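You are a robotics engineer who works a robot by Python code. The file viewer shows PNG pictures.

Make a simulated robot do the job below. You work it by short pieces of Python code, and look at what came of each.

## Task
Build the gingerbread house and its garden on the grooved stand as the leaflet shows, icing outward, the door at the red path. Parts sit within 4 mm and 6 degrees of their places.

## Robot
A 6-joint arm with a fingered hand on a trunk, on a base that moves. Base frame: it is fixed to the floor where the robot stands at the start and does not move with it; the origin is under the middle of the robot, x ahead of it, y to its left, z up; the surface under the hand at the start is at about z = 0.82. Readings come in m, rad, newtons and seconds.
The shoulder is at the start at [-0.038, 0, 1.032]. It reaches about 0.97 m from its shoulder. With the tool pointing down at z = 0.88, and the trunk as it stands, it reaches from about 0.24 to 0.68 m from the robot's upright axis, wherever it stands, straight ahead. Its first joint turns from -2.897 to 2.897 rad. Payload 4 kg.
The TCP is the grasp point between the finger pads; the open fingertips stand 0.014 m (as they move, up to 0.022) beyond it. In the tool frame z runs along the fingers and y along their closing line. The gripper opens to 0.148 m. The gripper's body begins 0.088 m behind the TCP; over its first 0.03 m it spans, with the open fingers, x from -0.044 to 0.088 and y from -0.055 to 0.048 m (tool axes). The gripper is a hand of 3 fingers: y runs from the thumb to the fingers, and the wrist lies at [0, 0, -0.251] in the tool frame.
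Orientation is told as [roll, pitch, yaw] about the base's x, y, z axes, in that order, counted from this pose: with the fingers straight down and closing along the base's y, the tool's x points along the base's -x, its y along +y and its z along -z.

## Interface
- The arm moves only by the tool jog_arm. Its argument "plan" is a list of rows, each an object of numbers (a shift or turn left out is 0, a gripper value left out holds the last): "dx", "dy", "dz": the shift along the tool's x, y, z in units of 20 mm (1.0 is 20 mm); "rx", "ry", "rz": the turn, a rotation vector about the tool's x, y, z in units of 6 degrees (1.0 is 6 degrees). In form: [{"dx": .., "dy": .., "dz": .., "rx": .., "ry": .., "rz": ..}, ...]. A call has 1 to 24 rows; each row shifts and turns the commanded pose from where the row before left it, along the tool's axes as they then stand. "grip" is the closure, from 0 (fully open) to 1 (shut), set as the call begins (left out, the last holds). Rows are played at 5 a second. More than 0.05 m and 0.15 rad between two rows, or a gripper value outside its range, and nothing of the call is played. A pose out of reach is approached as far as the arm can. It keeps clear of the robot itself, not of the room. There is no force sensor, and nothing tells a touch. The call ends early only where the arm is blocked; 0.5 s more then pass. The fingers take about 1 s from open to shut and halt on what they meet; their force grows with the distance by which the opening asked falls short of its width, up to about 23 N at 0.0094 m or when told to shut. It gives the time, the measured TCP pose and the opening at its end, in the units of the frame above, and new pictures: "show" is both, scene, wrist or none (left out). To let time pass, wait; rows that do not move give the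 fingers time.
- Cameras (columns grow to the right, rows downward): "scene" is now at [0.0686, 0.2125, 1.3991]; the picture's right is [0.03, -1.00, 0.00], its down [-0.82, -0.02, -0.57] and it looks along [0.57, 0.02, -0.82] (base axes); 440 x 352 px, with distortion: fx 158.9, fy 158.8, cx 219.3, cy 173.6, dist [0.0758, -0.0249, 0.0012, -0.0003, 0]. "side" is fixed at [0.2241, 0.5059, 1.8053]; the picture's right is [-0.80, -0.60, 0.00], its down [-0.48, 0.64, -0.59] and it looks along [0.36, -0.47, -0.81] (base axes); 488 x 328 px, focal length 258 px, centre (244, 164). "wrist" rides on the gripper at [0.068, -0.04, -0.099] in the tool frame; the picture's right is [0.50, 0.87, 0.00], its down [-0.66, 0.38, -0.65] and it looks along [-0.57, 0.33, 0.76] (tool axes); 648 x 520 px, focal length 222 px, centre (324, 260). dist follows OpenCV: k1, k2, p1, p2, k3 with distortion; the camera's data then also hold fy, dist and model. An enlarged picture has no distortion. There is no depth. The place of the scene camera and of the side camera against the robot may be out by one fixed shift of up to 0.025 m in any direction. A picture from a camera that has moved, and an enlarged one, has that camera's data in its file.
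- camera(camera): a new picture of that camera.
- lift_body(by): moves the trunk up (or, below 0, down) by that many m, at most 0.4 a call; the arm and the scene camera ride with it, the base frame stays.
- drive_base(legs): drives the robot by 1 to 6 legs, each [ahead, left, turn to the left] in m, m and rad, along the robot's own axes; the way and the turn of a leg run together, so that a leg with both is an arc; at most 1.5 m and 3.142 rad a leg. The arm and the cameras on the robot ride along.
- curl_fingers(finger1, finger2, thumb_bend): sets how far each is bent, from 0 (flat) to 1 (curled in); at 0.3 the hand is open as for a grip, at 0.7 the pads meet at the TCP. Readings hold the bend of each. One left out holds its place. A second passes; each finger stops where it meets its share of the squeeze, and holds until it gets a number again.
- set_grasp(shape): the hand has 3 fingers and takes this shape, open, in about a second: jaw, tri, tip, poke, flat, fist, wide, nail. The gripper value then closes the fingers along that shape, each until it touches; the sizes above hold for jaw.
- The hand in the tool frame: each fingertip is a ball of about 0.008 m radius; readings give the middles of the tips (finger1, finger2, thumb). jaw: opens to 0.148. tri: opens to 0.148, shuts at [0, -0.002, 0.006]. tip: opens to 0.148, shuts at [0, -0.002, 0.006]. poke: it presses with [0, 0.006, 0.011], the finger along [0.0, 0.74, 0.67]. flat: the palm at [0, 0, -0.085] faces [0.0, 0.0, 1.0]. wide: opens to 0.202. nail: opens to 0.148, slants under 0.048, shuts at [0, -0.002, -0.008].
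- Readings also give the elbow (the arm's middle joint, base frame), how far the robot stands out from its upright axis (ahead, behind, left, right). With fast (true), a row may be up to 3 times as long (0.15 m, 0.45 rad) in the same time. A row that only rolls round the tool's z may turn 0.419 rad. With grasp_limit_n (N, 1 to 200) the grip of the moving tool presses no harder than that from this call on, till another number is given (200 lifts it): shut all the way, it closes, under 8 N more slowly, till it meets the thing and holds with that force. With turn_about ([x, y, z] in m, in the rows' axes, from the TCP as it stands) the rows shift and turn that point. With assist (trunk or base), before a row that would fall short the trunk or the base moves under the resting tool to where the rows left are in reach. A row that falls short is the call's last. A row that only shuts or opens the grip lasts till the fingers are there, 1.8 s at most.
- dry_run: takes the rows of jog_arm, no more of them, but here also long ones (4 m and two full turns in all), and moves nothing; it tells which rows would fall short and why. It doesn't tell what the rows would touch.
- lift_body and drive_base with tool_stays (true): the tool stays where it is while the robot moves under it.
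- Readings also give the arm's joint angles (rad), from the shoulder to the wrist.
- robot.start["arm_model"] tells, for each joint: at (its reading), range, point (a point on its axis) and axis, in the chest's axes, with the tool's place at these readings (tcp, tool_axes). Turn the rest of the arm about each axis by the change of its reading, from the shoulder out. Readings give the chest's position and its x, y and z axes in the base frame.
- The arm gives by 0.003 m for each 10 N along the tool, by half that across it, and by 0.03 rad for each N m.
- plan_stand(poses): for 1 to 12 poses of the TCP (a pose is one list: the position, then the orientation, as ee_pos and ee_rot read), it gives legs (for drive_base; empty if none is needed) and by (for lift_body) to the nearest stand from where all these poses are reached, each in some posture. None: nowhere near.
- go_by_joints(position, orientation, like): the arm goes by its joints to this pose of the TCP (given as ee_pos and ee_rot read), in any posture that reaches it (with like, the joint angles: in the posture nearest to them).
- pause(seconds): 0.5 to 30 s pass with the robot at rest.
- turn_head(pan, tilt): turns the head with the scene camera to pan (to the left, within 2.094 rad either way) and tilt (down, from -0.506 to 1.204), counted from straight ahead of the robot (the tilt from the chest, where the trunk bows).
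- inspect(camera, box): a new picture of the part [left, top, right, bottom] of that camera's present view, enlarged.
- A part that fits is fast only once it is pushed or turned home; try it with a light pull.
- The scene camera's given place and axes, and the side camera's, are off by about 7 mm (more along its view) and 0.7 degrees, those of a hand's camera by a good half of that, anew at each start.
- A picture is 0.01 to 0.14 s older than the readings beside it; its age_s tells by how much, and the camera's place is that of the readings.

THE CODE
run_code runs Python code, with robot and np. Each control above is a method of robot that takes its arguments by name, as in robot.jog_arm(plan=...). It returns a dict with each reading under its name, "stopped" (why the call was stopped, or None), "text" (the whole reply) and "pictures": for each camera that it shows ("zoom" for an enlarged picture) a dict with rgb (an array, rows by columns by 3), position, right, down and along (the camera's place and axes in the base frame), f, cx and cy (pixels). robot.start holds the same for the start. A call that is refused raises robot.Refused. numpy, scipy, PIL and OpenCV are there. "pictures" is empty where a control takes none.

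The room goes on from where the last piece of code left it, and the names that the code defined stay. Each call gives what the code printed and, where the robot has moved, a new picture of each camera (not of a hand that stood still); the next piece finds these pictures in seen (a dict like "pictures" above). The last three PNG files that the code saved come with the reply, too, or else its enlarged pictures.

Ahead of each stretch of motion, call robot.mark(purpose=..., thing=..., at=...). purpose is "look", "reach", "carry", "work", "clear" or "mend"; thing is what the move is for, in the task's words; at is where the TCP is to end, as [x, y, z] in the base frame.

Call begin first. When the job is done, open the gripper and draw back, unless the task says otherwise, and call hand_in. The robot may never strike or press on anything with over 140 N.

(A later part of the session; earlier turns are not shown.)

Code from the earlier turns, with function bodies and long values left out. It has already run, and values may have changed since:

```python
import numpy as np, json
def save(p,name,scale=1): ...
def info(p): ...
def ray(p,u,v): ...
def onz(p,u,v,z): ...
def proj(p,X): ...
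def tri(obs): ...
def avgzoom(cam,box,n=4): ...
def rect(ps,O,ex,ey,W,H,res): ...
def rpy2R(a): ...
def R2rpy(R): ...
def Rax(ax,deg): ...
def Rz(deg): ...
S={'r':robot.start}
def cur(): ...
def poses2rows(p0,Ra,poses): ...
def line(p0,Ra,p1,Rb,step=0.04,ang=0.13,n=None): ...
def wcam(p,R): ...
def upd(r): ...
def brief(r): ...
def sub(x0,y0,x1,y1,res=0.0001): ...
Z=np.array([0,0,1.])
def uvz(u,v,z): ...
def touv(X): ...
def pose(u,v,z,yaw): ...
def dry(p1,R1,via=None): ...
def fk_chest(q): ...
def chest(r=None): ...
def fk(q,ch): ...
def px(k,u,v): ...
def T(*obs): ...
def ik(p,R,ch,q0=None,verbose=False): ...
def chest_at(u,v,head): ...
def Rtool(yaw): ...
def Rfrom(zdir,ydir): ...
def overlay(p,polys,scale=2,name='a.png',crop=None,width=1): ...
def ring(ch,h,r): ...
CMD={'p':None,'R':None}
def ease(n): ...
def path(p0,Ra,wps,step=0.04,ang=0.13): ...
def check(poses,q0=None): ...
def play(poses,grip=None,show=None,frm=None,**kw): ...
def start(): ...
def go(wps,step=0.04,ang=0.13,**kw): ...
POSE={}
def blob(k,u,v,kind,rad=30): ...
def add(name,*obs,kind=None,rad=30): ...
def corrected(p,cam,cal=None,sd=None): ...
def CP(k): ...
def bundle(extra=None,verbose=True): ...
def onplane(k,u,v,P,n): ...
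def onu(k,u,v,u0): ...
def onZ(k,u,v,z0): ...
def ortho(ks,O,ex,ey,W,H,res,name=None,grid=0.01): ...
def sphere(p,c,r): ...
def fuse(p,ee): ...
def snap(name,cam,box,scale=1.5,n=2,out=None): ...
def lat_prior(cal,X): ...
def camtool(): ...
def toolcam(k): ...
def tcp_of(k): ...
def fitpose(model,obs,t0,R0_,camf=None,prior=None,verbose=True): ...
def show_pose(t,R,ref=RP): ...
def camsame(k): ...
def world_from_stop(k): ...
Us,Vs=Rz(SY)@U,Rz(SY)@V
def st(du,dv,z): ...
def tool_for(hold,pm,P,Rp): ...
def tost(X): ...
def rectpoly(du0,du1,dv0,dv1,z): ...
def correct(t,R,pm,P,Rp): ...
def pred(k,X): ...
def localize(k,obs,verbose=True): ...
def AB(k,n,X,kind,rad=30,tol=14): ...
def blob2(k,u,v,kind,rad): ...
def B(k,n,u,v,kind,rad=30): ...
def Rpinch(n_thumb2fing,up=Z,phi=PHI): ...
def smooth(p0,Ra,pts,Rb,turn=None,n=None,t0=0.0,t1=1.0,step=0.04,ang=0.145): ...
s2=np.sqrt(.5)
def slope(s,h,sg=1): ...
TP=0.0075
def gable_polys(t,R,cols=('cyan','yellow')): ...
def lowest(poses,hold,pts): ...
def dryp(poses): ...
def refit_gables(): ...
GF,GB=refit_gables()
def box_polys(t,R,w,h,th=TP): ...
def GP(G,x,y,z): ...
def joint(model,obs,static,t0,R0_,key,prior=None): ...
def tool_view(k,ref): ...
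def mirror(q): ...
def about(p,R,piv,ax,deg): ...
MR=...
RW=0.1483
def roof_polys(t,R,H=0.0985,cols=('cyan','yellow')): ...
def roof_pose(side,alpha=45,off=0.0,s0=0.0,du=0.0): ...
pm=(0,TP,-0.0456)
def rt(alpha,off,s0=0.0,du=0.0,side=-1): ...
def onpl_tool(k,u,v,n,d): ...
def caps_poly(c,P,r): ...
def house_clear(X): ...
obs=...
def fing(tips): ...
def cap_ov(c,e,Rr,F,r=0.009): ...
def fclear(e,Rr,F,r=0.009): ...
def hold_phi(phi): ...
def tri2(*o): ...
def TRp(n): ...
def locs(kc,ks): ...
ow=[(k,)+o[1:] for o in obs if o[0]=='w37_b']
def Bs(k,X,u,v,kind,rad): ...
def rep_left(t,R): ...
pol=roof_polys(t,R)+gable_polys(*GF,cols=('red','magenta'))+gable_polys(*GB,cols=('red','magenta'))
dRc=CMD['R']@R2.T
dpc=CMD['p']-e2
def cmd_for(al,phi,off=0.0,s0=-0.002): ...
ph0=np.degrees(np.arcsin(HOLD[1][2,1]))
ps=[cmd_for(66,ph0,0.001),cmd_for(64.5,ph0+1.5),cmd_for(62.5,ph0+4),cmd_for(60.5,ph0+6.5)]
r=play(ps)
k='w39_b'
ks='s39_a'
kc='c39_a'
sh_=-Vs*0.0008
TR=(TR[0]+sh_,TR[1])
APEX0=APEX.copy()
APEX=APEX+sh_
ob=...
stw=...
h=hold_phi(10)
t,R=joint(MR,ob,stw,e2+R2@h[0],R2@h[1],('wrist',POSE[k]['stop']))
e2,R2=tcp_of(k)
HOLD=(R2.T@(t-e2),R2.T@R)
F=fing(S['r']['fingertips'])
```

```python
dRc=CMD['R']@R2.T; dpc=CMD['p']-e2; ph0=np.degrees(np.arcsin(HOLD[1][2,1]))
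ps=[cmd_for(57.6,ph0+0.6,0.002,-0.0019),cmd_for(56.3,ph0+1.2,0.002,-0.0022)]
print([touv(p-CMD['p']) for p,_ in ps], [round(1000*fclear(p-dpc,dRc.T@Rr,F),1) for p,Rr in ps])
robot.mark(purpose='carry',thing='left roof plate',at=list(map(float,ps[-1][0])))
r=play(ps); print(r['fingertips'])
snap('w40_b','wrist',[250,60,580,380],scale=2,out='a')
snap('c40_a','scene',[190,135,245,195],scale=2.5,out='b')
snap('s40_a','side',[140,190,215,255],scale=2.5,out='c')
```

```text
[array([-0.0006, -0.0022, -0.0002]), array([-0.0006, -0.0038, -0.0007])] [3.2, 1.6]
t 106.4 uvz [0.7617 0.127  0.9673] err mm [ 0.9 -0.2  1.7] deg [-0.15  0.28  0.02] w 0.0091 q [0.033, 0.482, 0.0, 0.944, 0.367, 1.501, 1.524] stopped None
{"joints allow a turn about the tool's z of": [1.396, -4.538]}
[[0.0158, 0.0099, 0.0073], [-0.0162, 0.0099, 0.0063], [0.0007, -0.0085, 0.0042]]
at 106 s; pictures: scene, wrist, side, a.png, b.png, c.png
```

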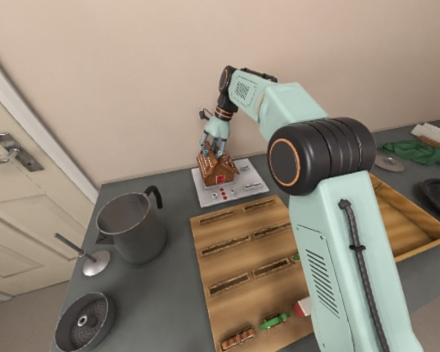

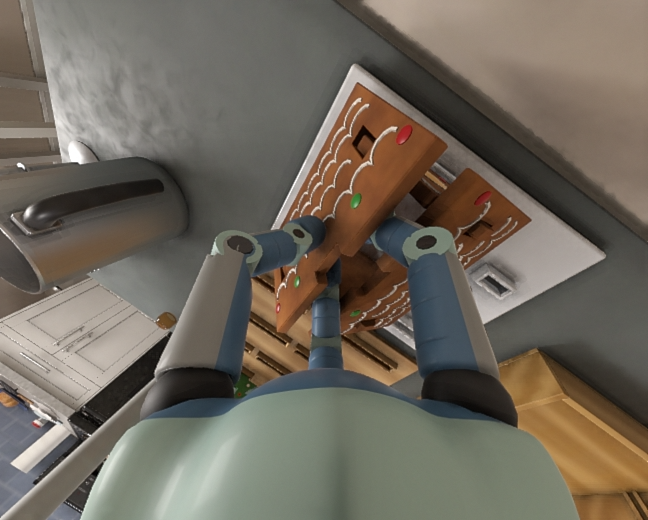

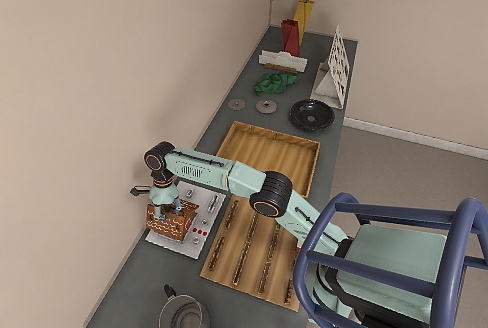

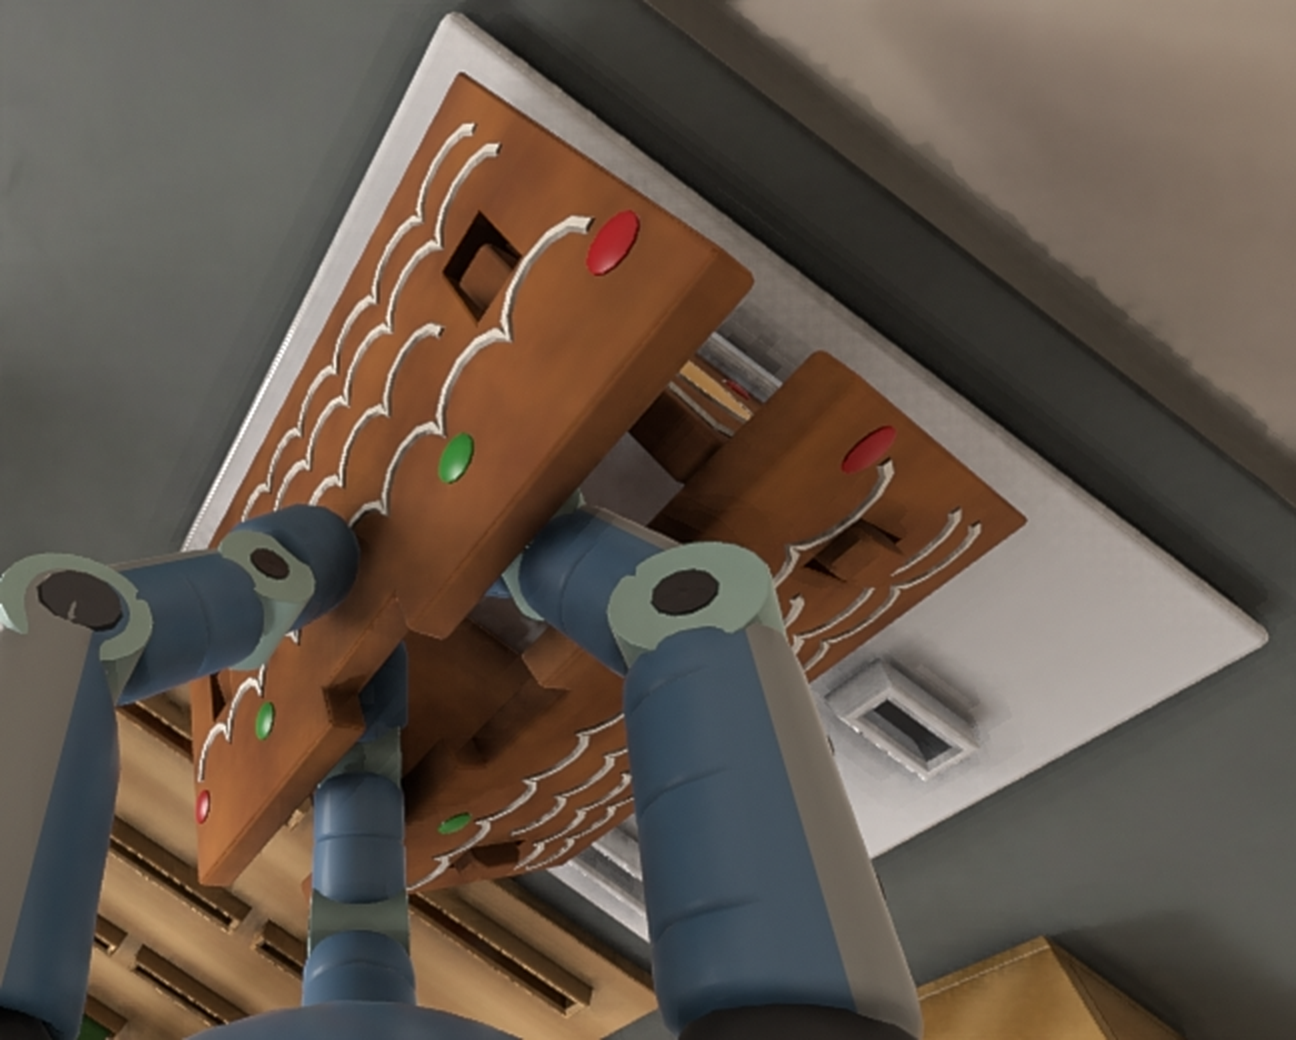

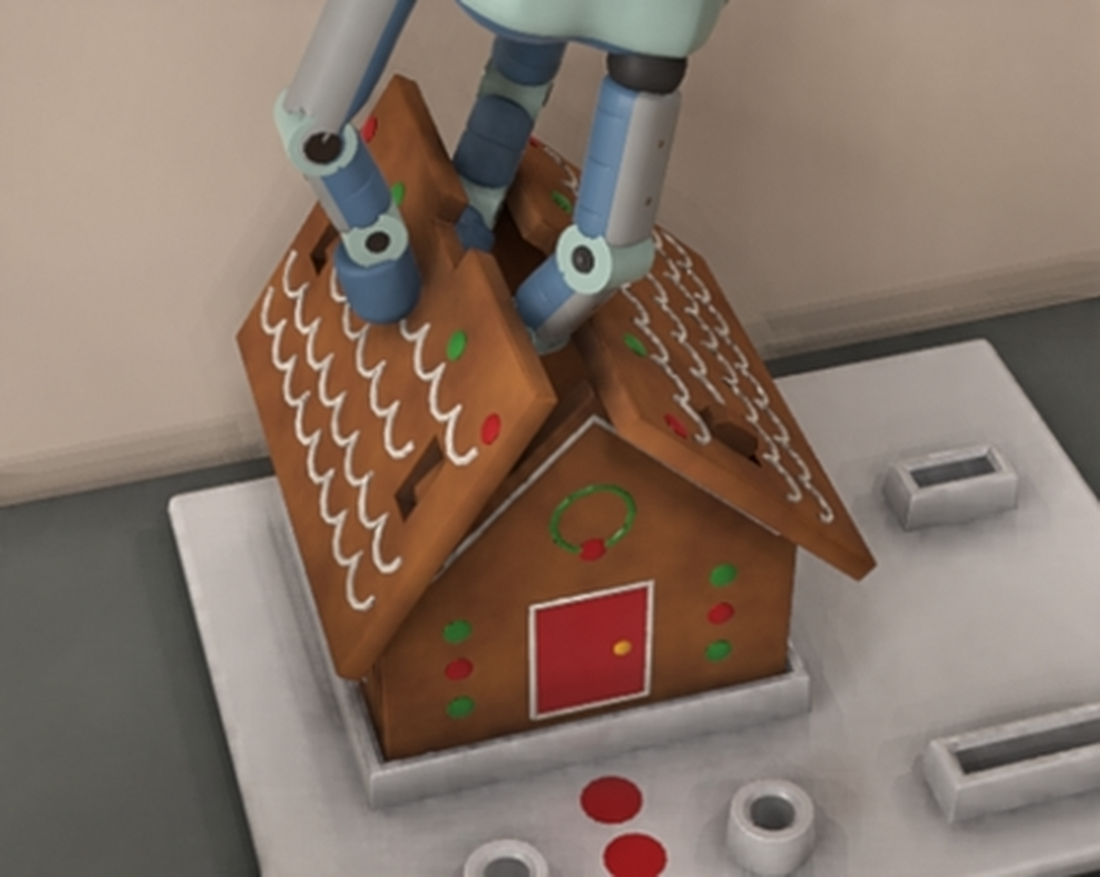

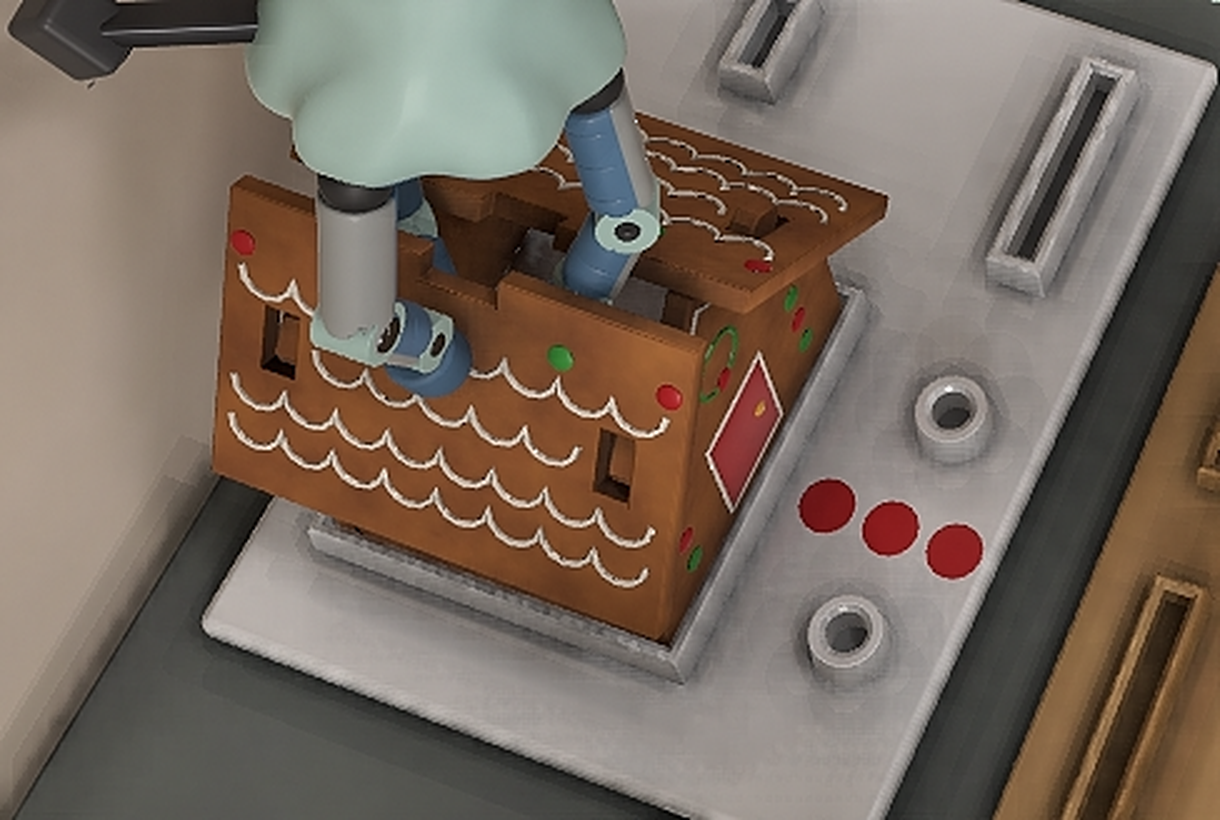

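```python
k='w40_b'; ks='s40_a'; kc='c40_a'; locs(kc,ks)
sh_=-Vs*0.0003; TR=(TR[0]+sh_,TR[1]); APEX=APEX+sh_
ob=[B(k,'redL',612,242,'red',45),B(k,'gL',456,458,'green'),B(k,'gR',265,721,'green',22),(k,'redR',203,806),(k,'hLob',480,210),(k,'hLot',521,258),(k,'hLit',477,320),(k,'hLib',442,272),(k,(-RW/2,TP,0),755,279),(k,(-RW/2,0,-0.0985),457,72),(k,(RW/2,0,0),200,884),(k,(RW/2,TP,0),228,888),(k,(-0.0128,TP,0),443,640),(k,(0.0128,TP,0),363,731),
 B(ks,'redL',243,242,'red',20),B(ks,'redR',669,397,'red',20),B(ks,'gR',560,357,'green',20),(ks,(RW/2,0,-0.0985),661,642),(ks,(-RW/2,0,-0.0985),212,469),
 B(kc,'redR',491,429,'red',25),B(kc,'gR',456,345,'green',25),(kc,(RW/2,0,-0.0985),337,675),(kc,(RW/2,TP,-0.0985),357,682),(kc,(-RW/2,0,-0.0985),236,338),(kc,(RW/2,TP,0),556,400)]
stw=[(k,'treeslot',902,721),Bs(k,TRp('redR'),868,449,'red',40),Bs(k,TRp('gL'),454,823,'green',22),(k,TRp((RW/2,0,-0.0985)),1027,519),(k,TRp((RW/2,TP,0)),818,348)]
e2,R2=tcp_of(k)
t,R=joint(MR,ob,stw,e2+R2@HOLD[0],R2@HOLD[1],('wrist',POSE[k]['stop']))
rep_left(t,R); T40=(t,R)
e2,R2=tcp_of(k); HOLD=(R2.T@(t-e2),R2.T@R); print('phi',np.degrees(np.arcsin(HOLD[1][2,1])),HOLD[0]); F=fing(S['r']['fingertips']); print('finger clearance',fclear(e2,R2,F))
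print('hand elevation',np.degrees(np.arcsin(-R2[2,2])))
for el in(45,48,52,56):
    d=-Vs*np.cos(np.radians(el))+Z*np.sin(np.radians(el))
    print(el,[round(1000*fclear(e2+d*s,R2,F),1) for s in np.arange(0,0.045,0.005)])
```

```text
c40_a shift [-0.3 -0.2 -0.2  0.1  0.4 -0.5] res [0.8  0.32 0.56]
s40_a shift [ 0.1 -0.1 -0.2  0.1  0.1 -0.1] res [0.16 0.24 0.16 0.4  0.32 0.64]
res [3.7 1.2 0.  0.6 0.9 2.7 2.1 0.4 0.7 0.2 1.4 0.6 1.7 1.  2.4 1.  1.4 1.1 1.5 1.4 1.6 0.5 1.9 1.9 0.5 5.9 2.8 1.6 1.2 5.3] stop [ 0.8 -0.1 -1.  -4.  -1.3  4.2]
alpha 57.0  gap to shoulder 2.2 mm  s0 -2.0  du 0.0 yaw/roll [-0.2   0.13]
  lug corners in plate (x,depth from underside,s): [(54.6, -0.8, 36.8), (54.6, 2.1, 38.7), (54.6, 4.6, 50.4), (54.6, 2.7, 53.4)]
  lug corners in plate (x,depth from underside,s): [(-54.6, -1.1, 37.1), (-54.6, 1.8, 39.0), (-54.6, 4.3, 50.7), (-54.6, 2.4, 53.8)]
phi 12.731961004682036 [-0.0012  0.0017 -0.0126]
finger clearance 0.0026399003216068303
hand elevation 69.75344184258655
45 [2.6, 2.5, 2.5, 2.4, 2.4, 2.5, 4.3, 7.4, 11.3]
48 [2.6, 2.8, 3.0, 3.2, 3.4, 3.8, 5.6, 8.7, 12.5]
52 [2.6, 3.1, 3.7, 4.3, 4.8, 5.5, 7.4, 10.5, 14.2]
56 [2.6, 3.5, 4.4, 5.3, 6.2, 7.2, 9.2, 12.2, 15.9]
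at 106 s; pictures: none, as the robot has not moved
```

```python
snap('w40_c','wrist',[335,110,400,175],scale=1.5,out=None)
G1=(GF[0]-Vs*0.0011,GF[1]); G2=(GB[0]-Vs*0.0011,GB[1])
pol=roof_polys(t,R)+gable_polys(*G1,cols=('red','magenta'))+gable_polys(*G2,cols=('red','magenta'))
def bright(k,g=0.6):
    c=dict(CP(k)); c['rgb']=(255*(c['rgb']/255.)**g).astype(np.uint8); return c
overlay(bright('w40_c'),pol,scale=1.5,name='a.png')
snap('c40_b','scene',[205,155,225,180],scale=2,out=None)
overlay(bright('c40_b'),pol,scale=2,name='b.png'); overlay(bright('c40_b'),[],scale=2,name='c.png')
```

```text
at 106 s; pictures: a.png, b.png, c.png
```

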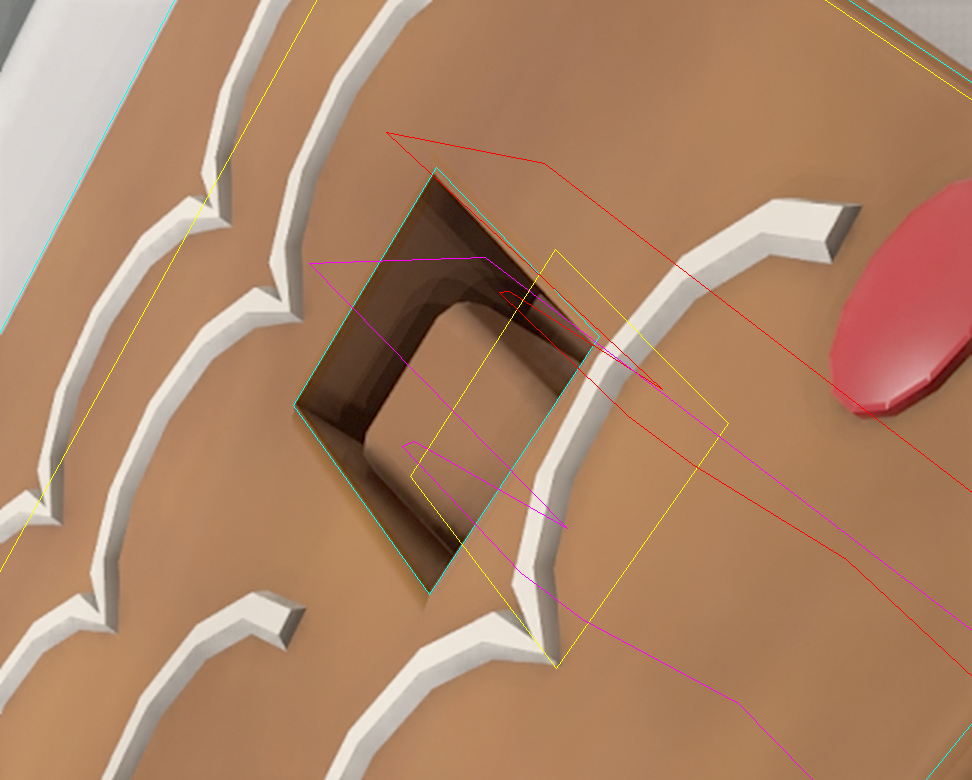

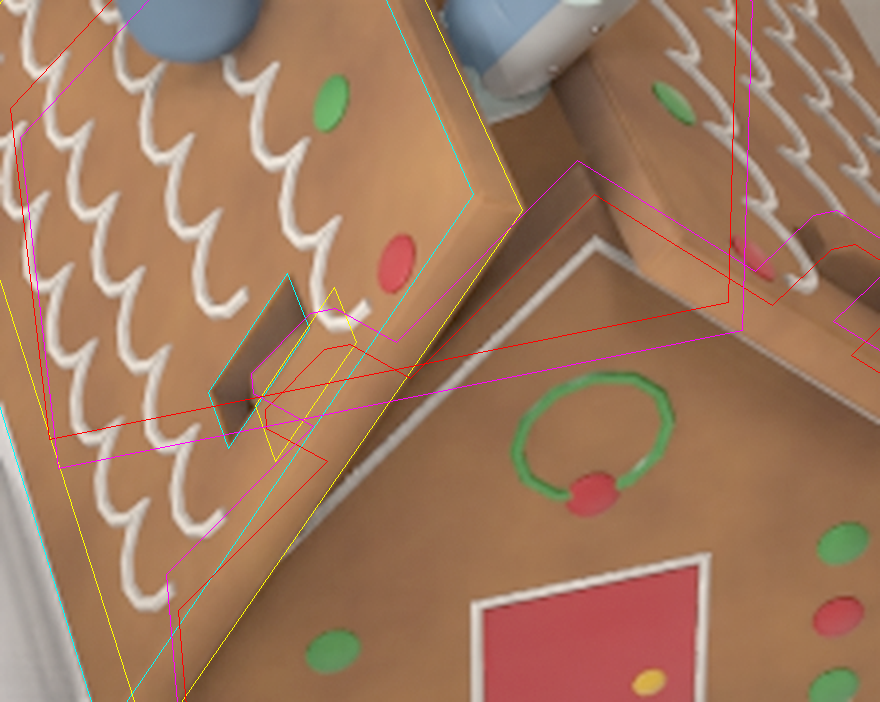

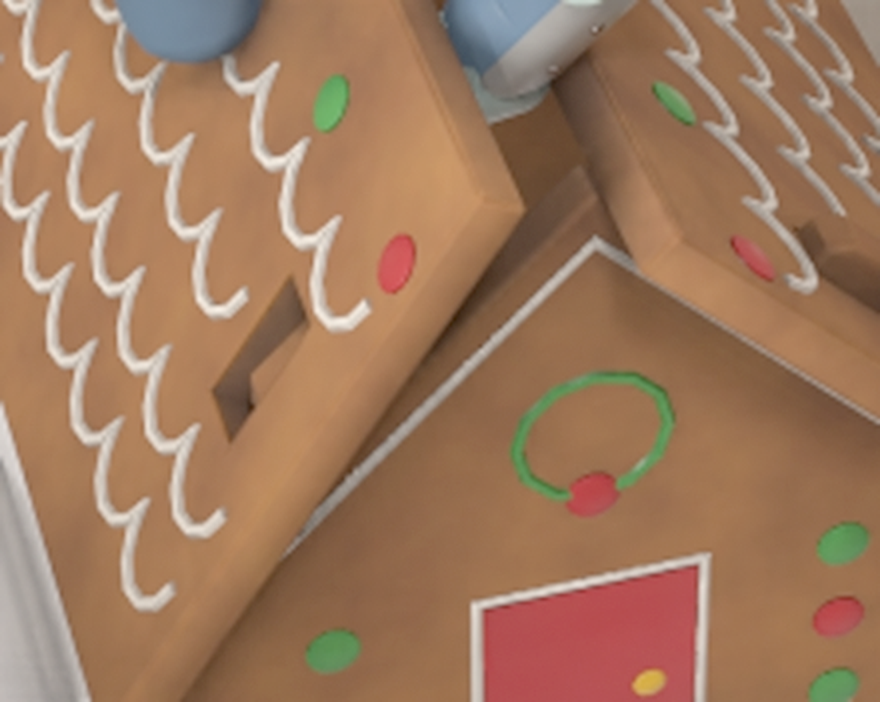

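```python
p0,R0c=start(); el=np.radians(50); d=-Vs*np.cos(el)+Z*np.sin(el)
ps=[(p0+d*s,R0c) for s in(0.0,0.001,0.005,0.011,0.017,0.023,0.029,0.035,0.042,0.052)]
robot.mark(purpose='clear',thing='left roof plate',at=list(map(float,ps[-1][0])))
r=play(ps,grip=0.79); print(r['fingertips'])
snap('w41_b','wrist',[220,40,600,400],scale=2,out='a')
snap('c41_a','scene',[190,135,245,195],scale=2.5,out='b')
snap('s41_a','side',[140,190,215,255],scale=2.5,out='c')
```

```text
t 109.4 uvz [0.7616 0.0924 1.0058] err mm [ 1.3 -1.4  0.3] deg [-0.15  0.28  0.02] w 0.0304 q [0.098, 0.506, 0.0, 0.787, 0.38, 1.648, 1.513] stopped None
{"joints allow a turn about the tool's z of": [1.396, -4.363]}
[[0.0205, 0.0117, 0.0062], [-0.0199, 0.0118, 0.0064], [0.0002, -0.0237, 0.0063]]
at 109 s; pictures: scene, wrist, side, a.png, b.png, c.png
```

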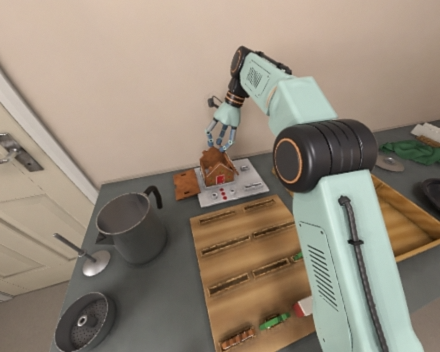

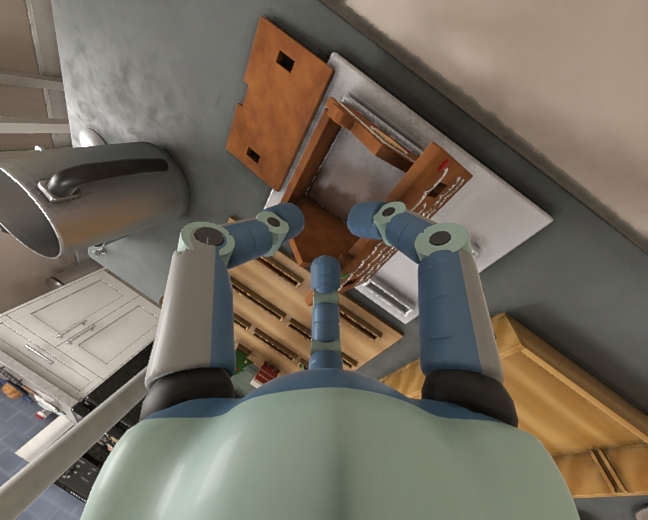

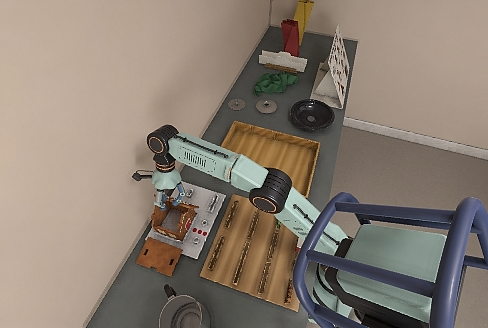

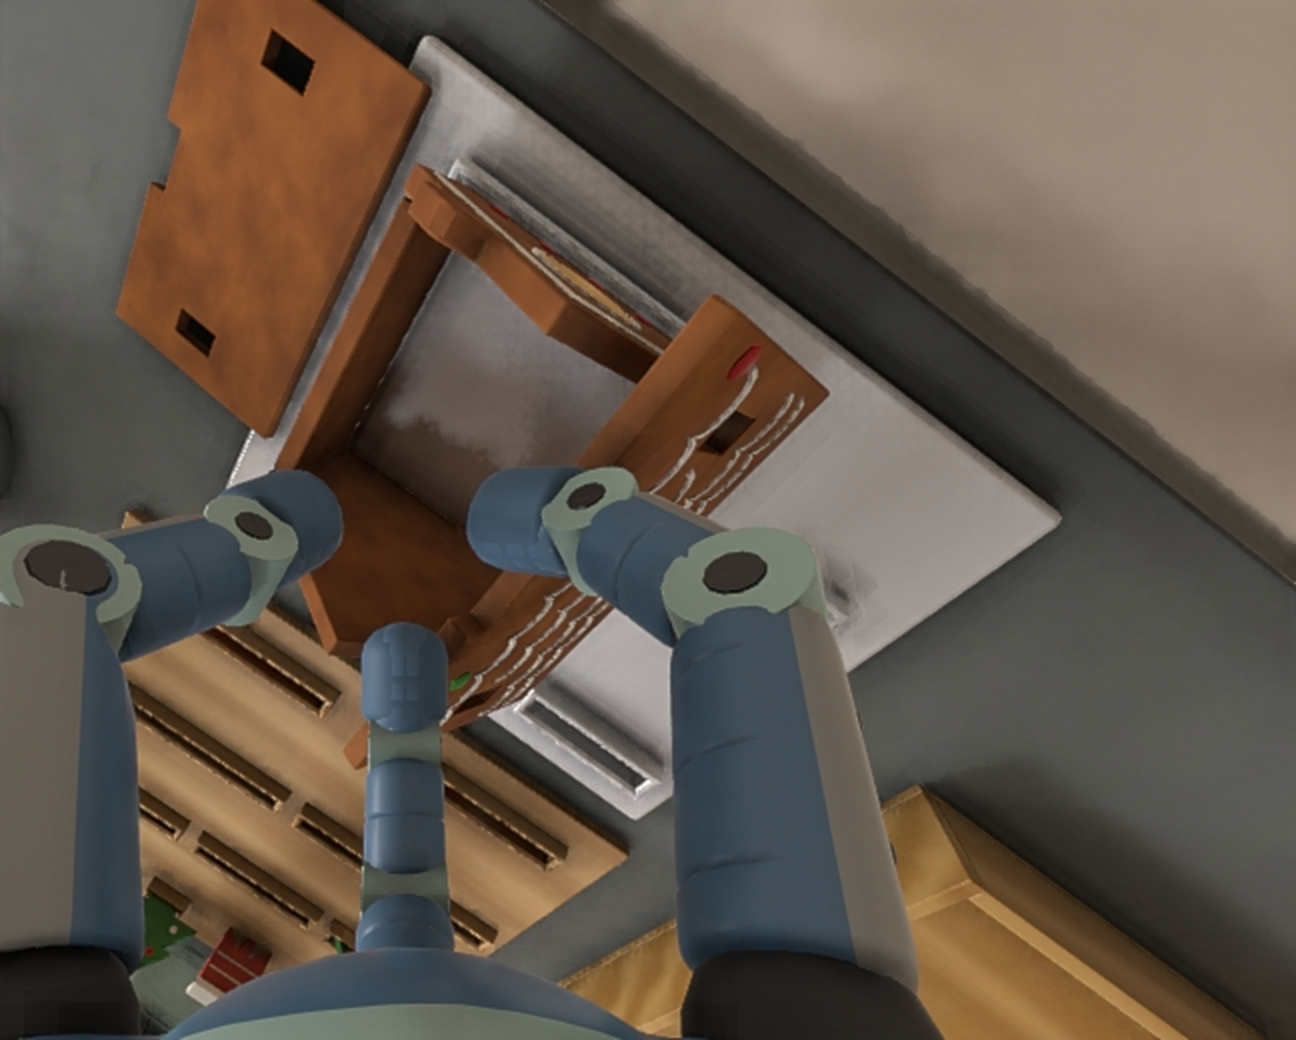

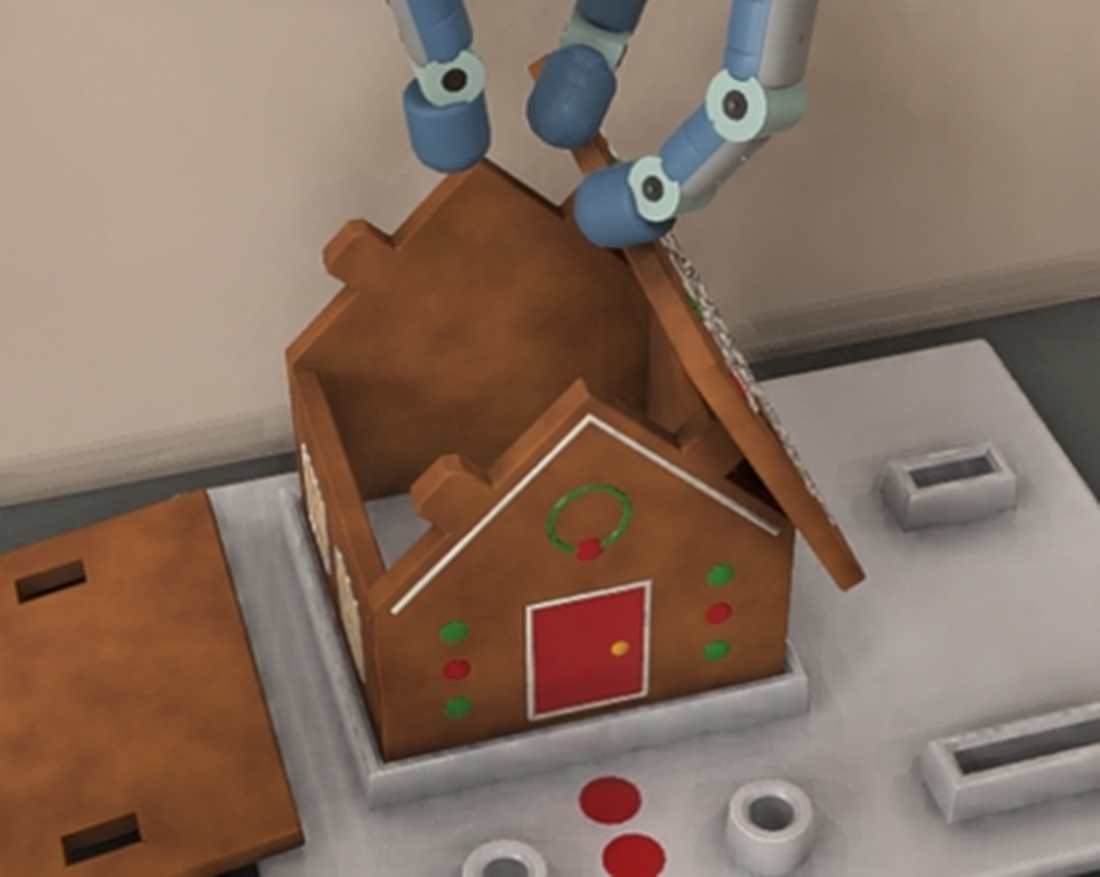

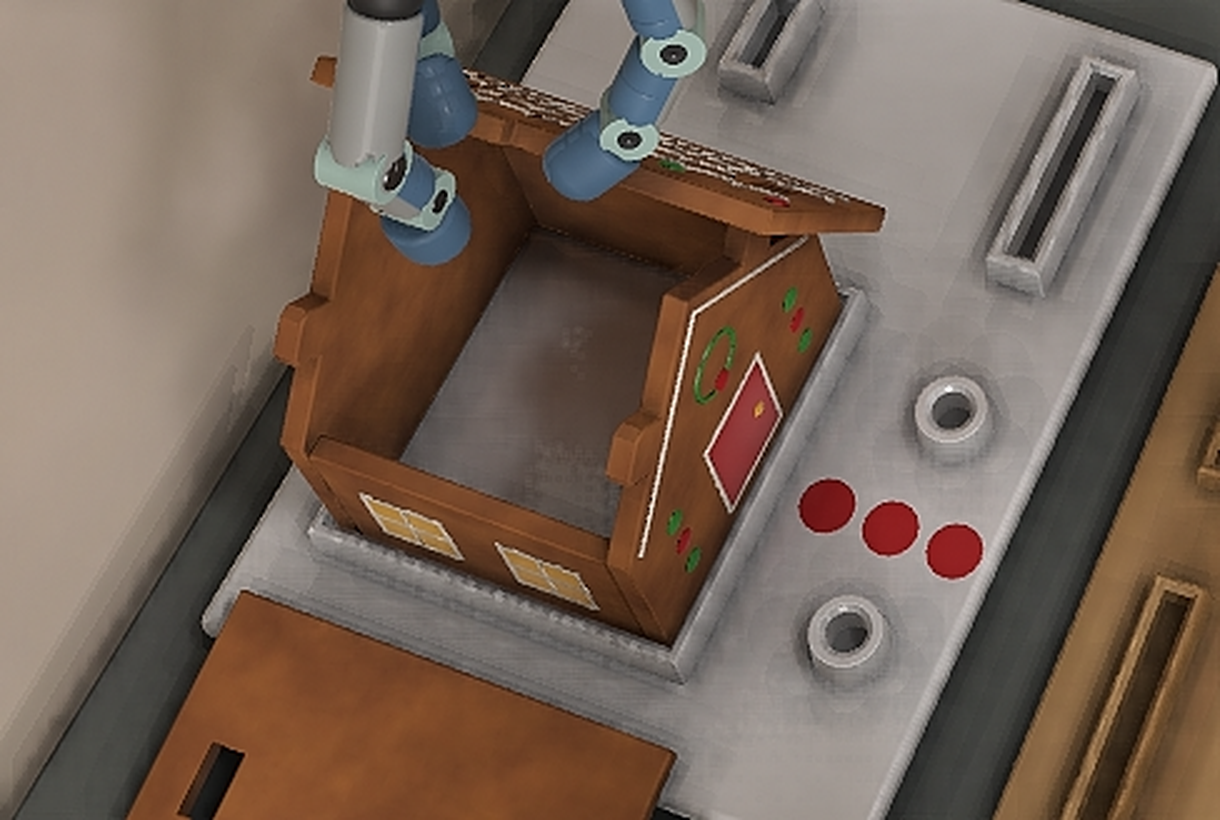

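```python
snap('c41_b','scene',[207,138,242,182],scale=2.5,out='a')
snap('s41_b','side',[152,190,200,230],scale=2.5,out='b')
snap('w41_c','wrist',[310,130,490,310],scale=1.8,out='c')
```

```text
at 109 s; pictures: a.png, b.png, c.png
```

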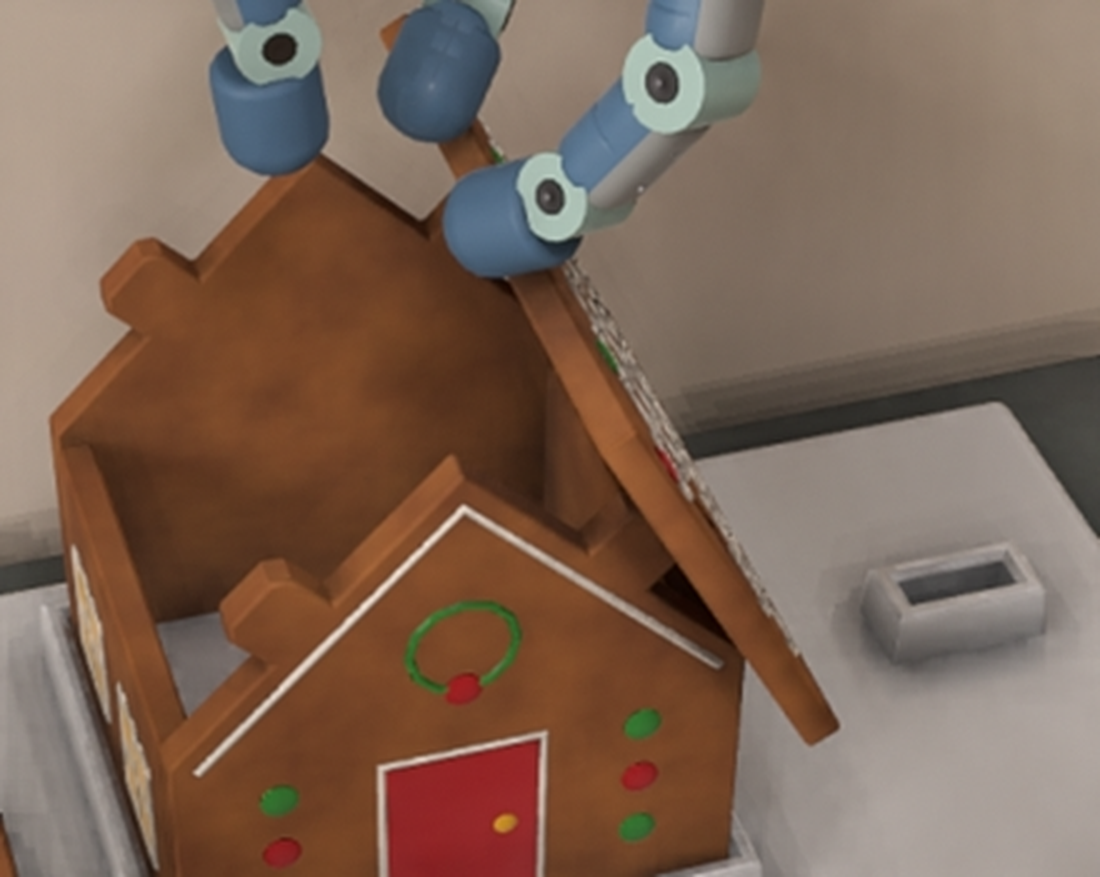

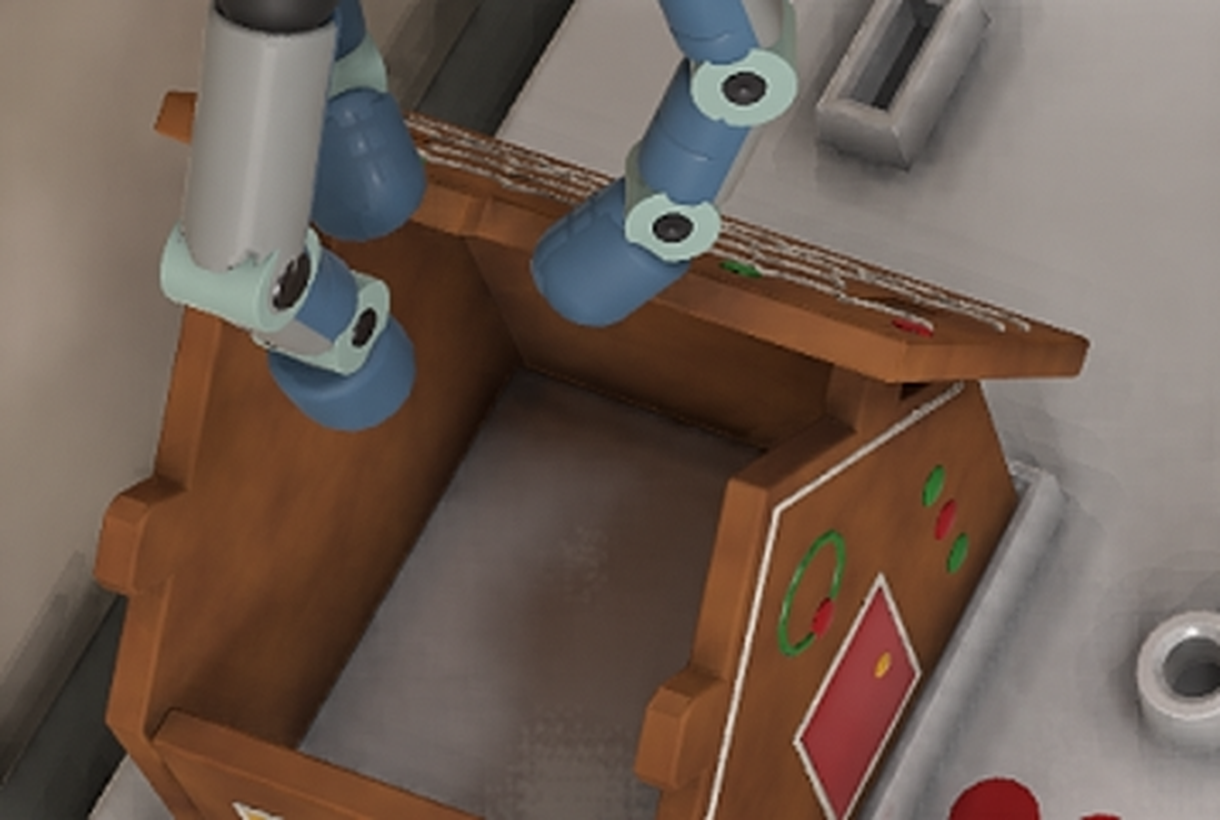

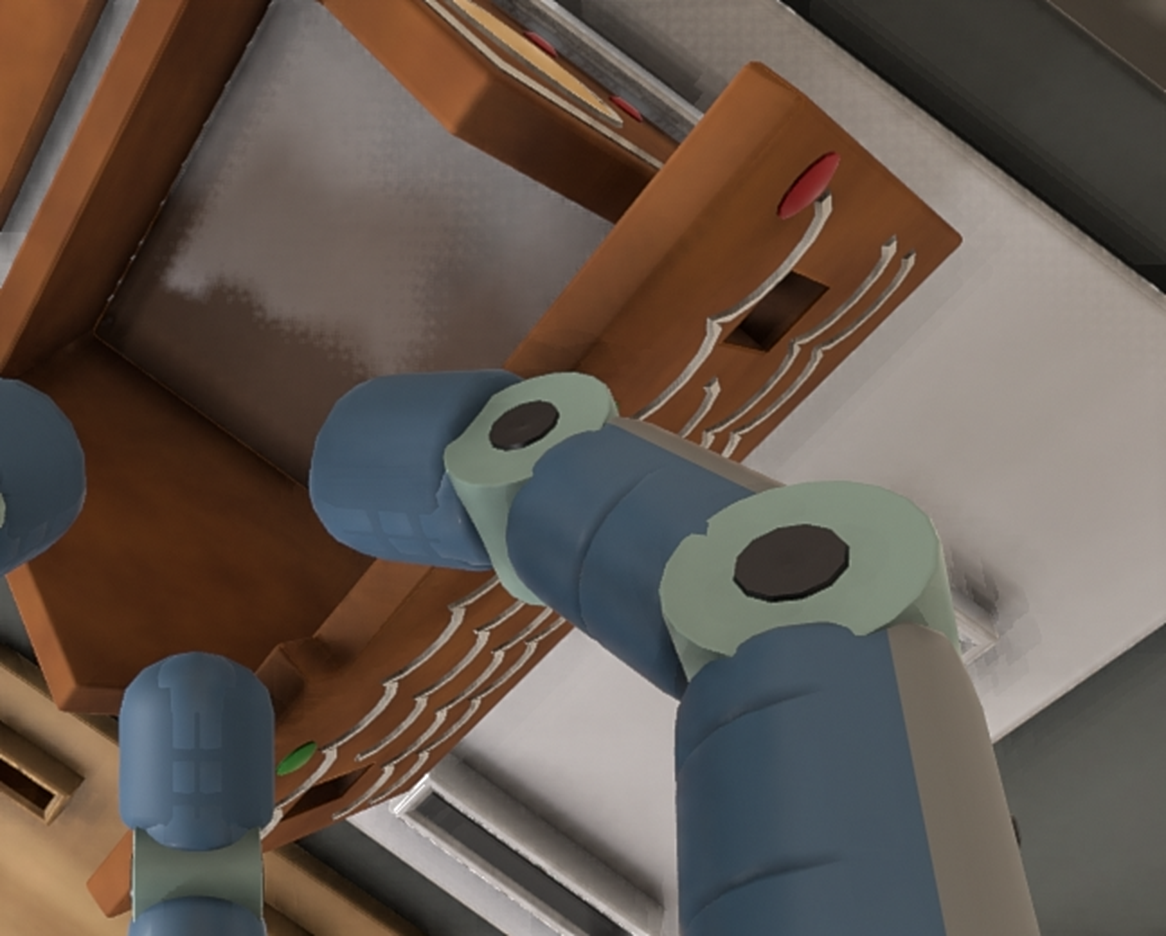

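```python
k='w41_c'; kb='w41_b'; ks='s41_b'; kc='c41_b'; locs('c41_a','s41_a')
ob=[B(k,'redR',809,185,'red',45),B(k,'gL',297,758,'green',30),(k,(RW/2,0,-0.0985),963,239),(k,(RW/2,TP,0),752,59),(k,'hRot',792,271),(k,'hRob',830,287),(k,'hRib',768,352),(k,'hRit',724,342),(k,(-RW/2,TP,0),86,884),(k,(-RW/2,0,0),108,918),
 B(ks,'redL',912,327,'red',25),B(ks,'gL',740,269,'green',25),(ks,(-RW/2,0,-0.0985),1089,341),(ks,(-RW/2,TP,-0.0985),1078,375),(ks,(-RW/2,TP,0),892,381),(ks,(-RW/2,0,0),907,346),(ks,(RW/2,TP,0),154,129),(ks,(RW/2,0,0),169,91),
 (kc,(-RW/2,0,-0.0985),840,729),(kc,(-RW/2,TP,-0.0985),809,746),(kc,(-RW/2,TP,0),599,452),(kc,(RW/2,TP,0),379,29)]
stw=[(kb,'st_BL',427,33),(kb,'st_BR',1063,518),(k,GP(GB,0,TP,0),453,135)]
t0,R0_=roof_pose(-1,61)
t,R=joint(MR,ob,stw,t0,R0_,('wrist',POSE[k]['stop'])); TR41=(t,R)
APEX=APEX0-Vs*0.0004
def rep(t,R,side):
    sh=APEX+(side*Vs-Z)*s2*0.0843; L=R.T@(sh-t); al=np.degrees(np.arctan2(R[2,2],-side*R[:,2]@Vs))
    print('alpha %.1f  gap to shoulder %.1f mm  s0 %.1f  du %.1f'%(al,(L[1]-TP)*1000,(0.0843+L[2])*1000,(t+R@np.array(pm)-APEX)@Us*1000),'yaw/roll',np.degrees(R[:,0]@np.c_[(side*Vs+Z)*s2,(side*Vs-Z)*s2]).round(2))
    for sx in(-1,1):
        o=APEX+Us*sx*0.0546; print('  lug corners in plate (x,depth from underside,s):',[ (lambda L:(round(L[0]*1000,1),round((TP-L[1])*1000,1),round(-L[2]*1000,1)))(R.T@(o+side*Vs*a+Z*b-t)) for a,b in((0.0338,-0.0175),(0.0373,-0.0175),(0.0458,-0.026),(0.0458,-0.0296))])
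rep(t,R,-1)
e2,R2=tcp_of(k); print('ridge edge in tool',[ (R2.T@(t+R@np.array(x)-e2)).round(4) for x in((0.025,TP,0),(0.025,0,0),(-0.025,TP,0))])
for n,o in(('thumb distal',[(kc,279,48),(ks,364,327)]),('f2 distal',[(kc,549,196),(ks,672,229)]),('f2 knuckle',[(kc,660,82),(ks,743,88)])):
    X,e=tri2(*o); print(n,R2.T@(X-e2),e)
pol=roof_polys(t,R)+gable_polys(*GF,cols=('red','magenta'))+gable_polys(*GB,cols=('red','magenta'))
F=fing(S['r']['fingertips'])
overlay(bright(kc),pol+cap_ov(CP(kc),e2,R2,F),scale=2.5,name='a.png'); overlay(bright(ks),pol+cap_ov(CP(ks),e2,R2,F),scale=2.5,name='b.png'); overlay(bright(k),pol+cap_ov(CP(k),e2,R2,F),scale=1.8,name='c.png')
```

```text
c41_a shift [-0.2 -0.1 -0.3  0.2  0.3 -0.4] res [0.72 0.4  0.48]
s41_a shift [ 0.1 -0.1 -0.2  0.1  0.1 -0.1] res [0.16 0.24 0.24 0.4  0.32 0.64]
res [4.8 2.  1.  0.4 2.8 1.7 0.4 1.6 1.  0.8 0.2 0.7 1.2 1.3 1.3 1.3 0.8 1.4 0.6 0.4 0.6 0.5 2.9 1.4 1.3] stop [ 2.1 -1.6 -0.6 -2.1  1.3 -0.2]
alpha 61.5  gap to shoulder 0.6 mm  s0 0.8  du -0.9 yaw/roll [0.06 0.21]
  lug corners in plate (x,depth from underside,s): [(-53.8, -3.1, 34.3), (-53.7, 0.0, 36.0), (-53.7, 3.4, 47.5), (-53.7, 1.7, 50.7)]
  lug corners in plate (x,depth from underside,s): [(55.4, -3.3, 34.0), (55.5, -0.2, 35.6), (55.5, 3.2, 47.2), (55.5, 1.5, 50.3)]
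ridge edge in tool [array([0.0228, 0.0218, 0.0268]), array([0.0228, 0.0267, 0.0211]), array([-0.0272,  0.0217,  0.0267])]
thumb distal [-0.0091 -0.0337 -0.007 ] [0.0001 0.0001]
f2 distal [-0.0391  0.0126 -0.0023] [0. 0.]
f2 knuckle [-0.0498  0.0183 -0.0339] [0.0002 0.0002]
at 109 s; pictures: a.png, b.png, c.png
```

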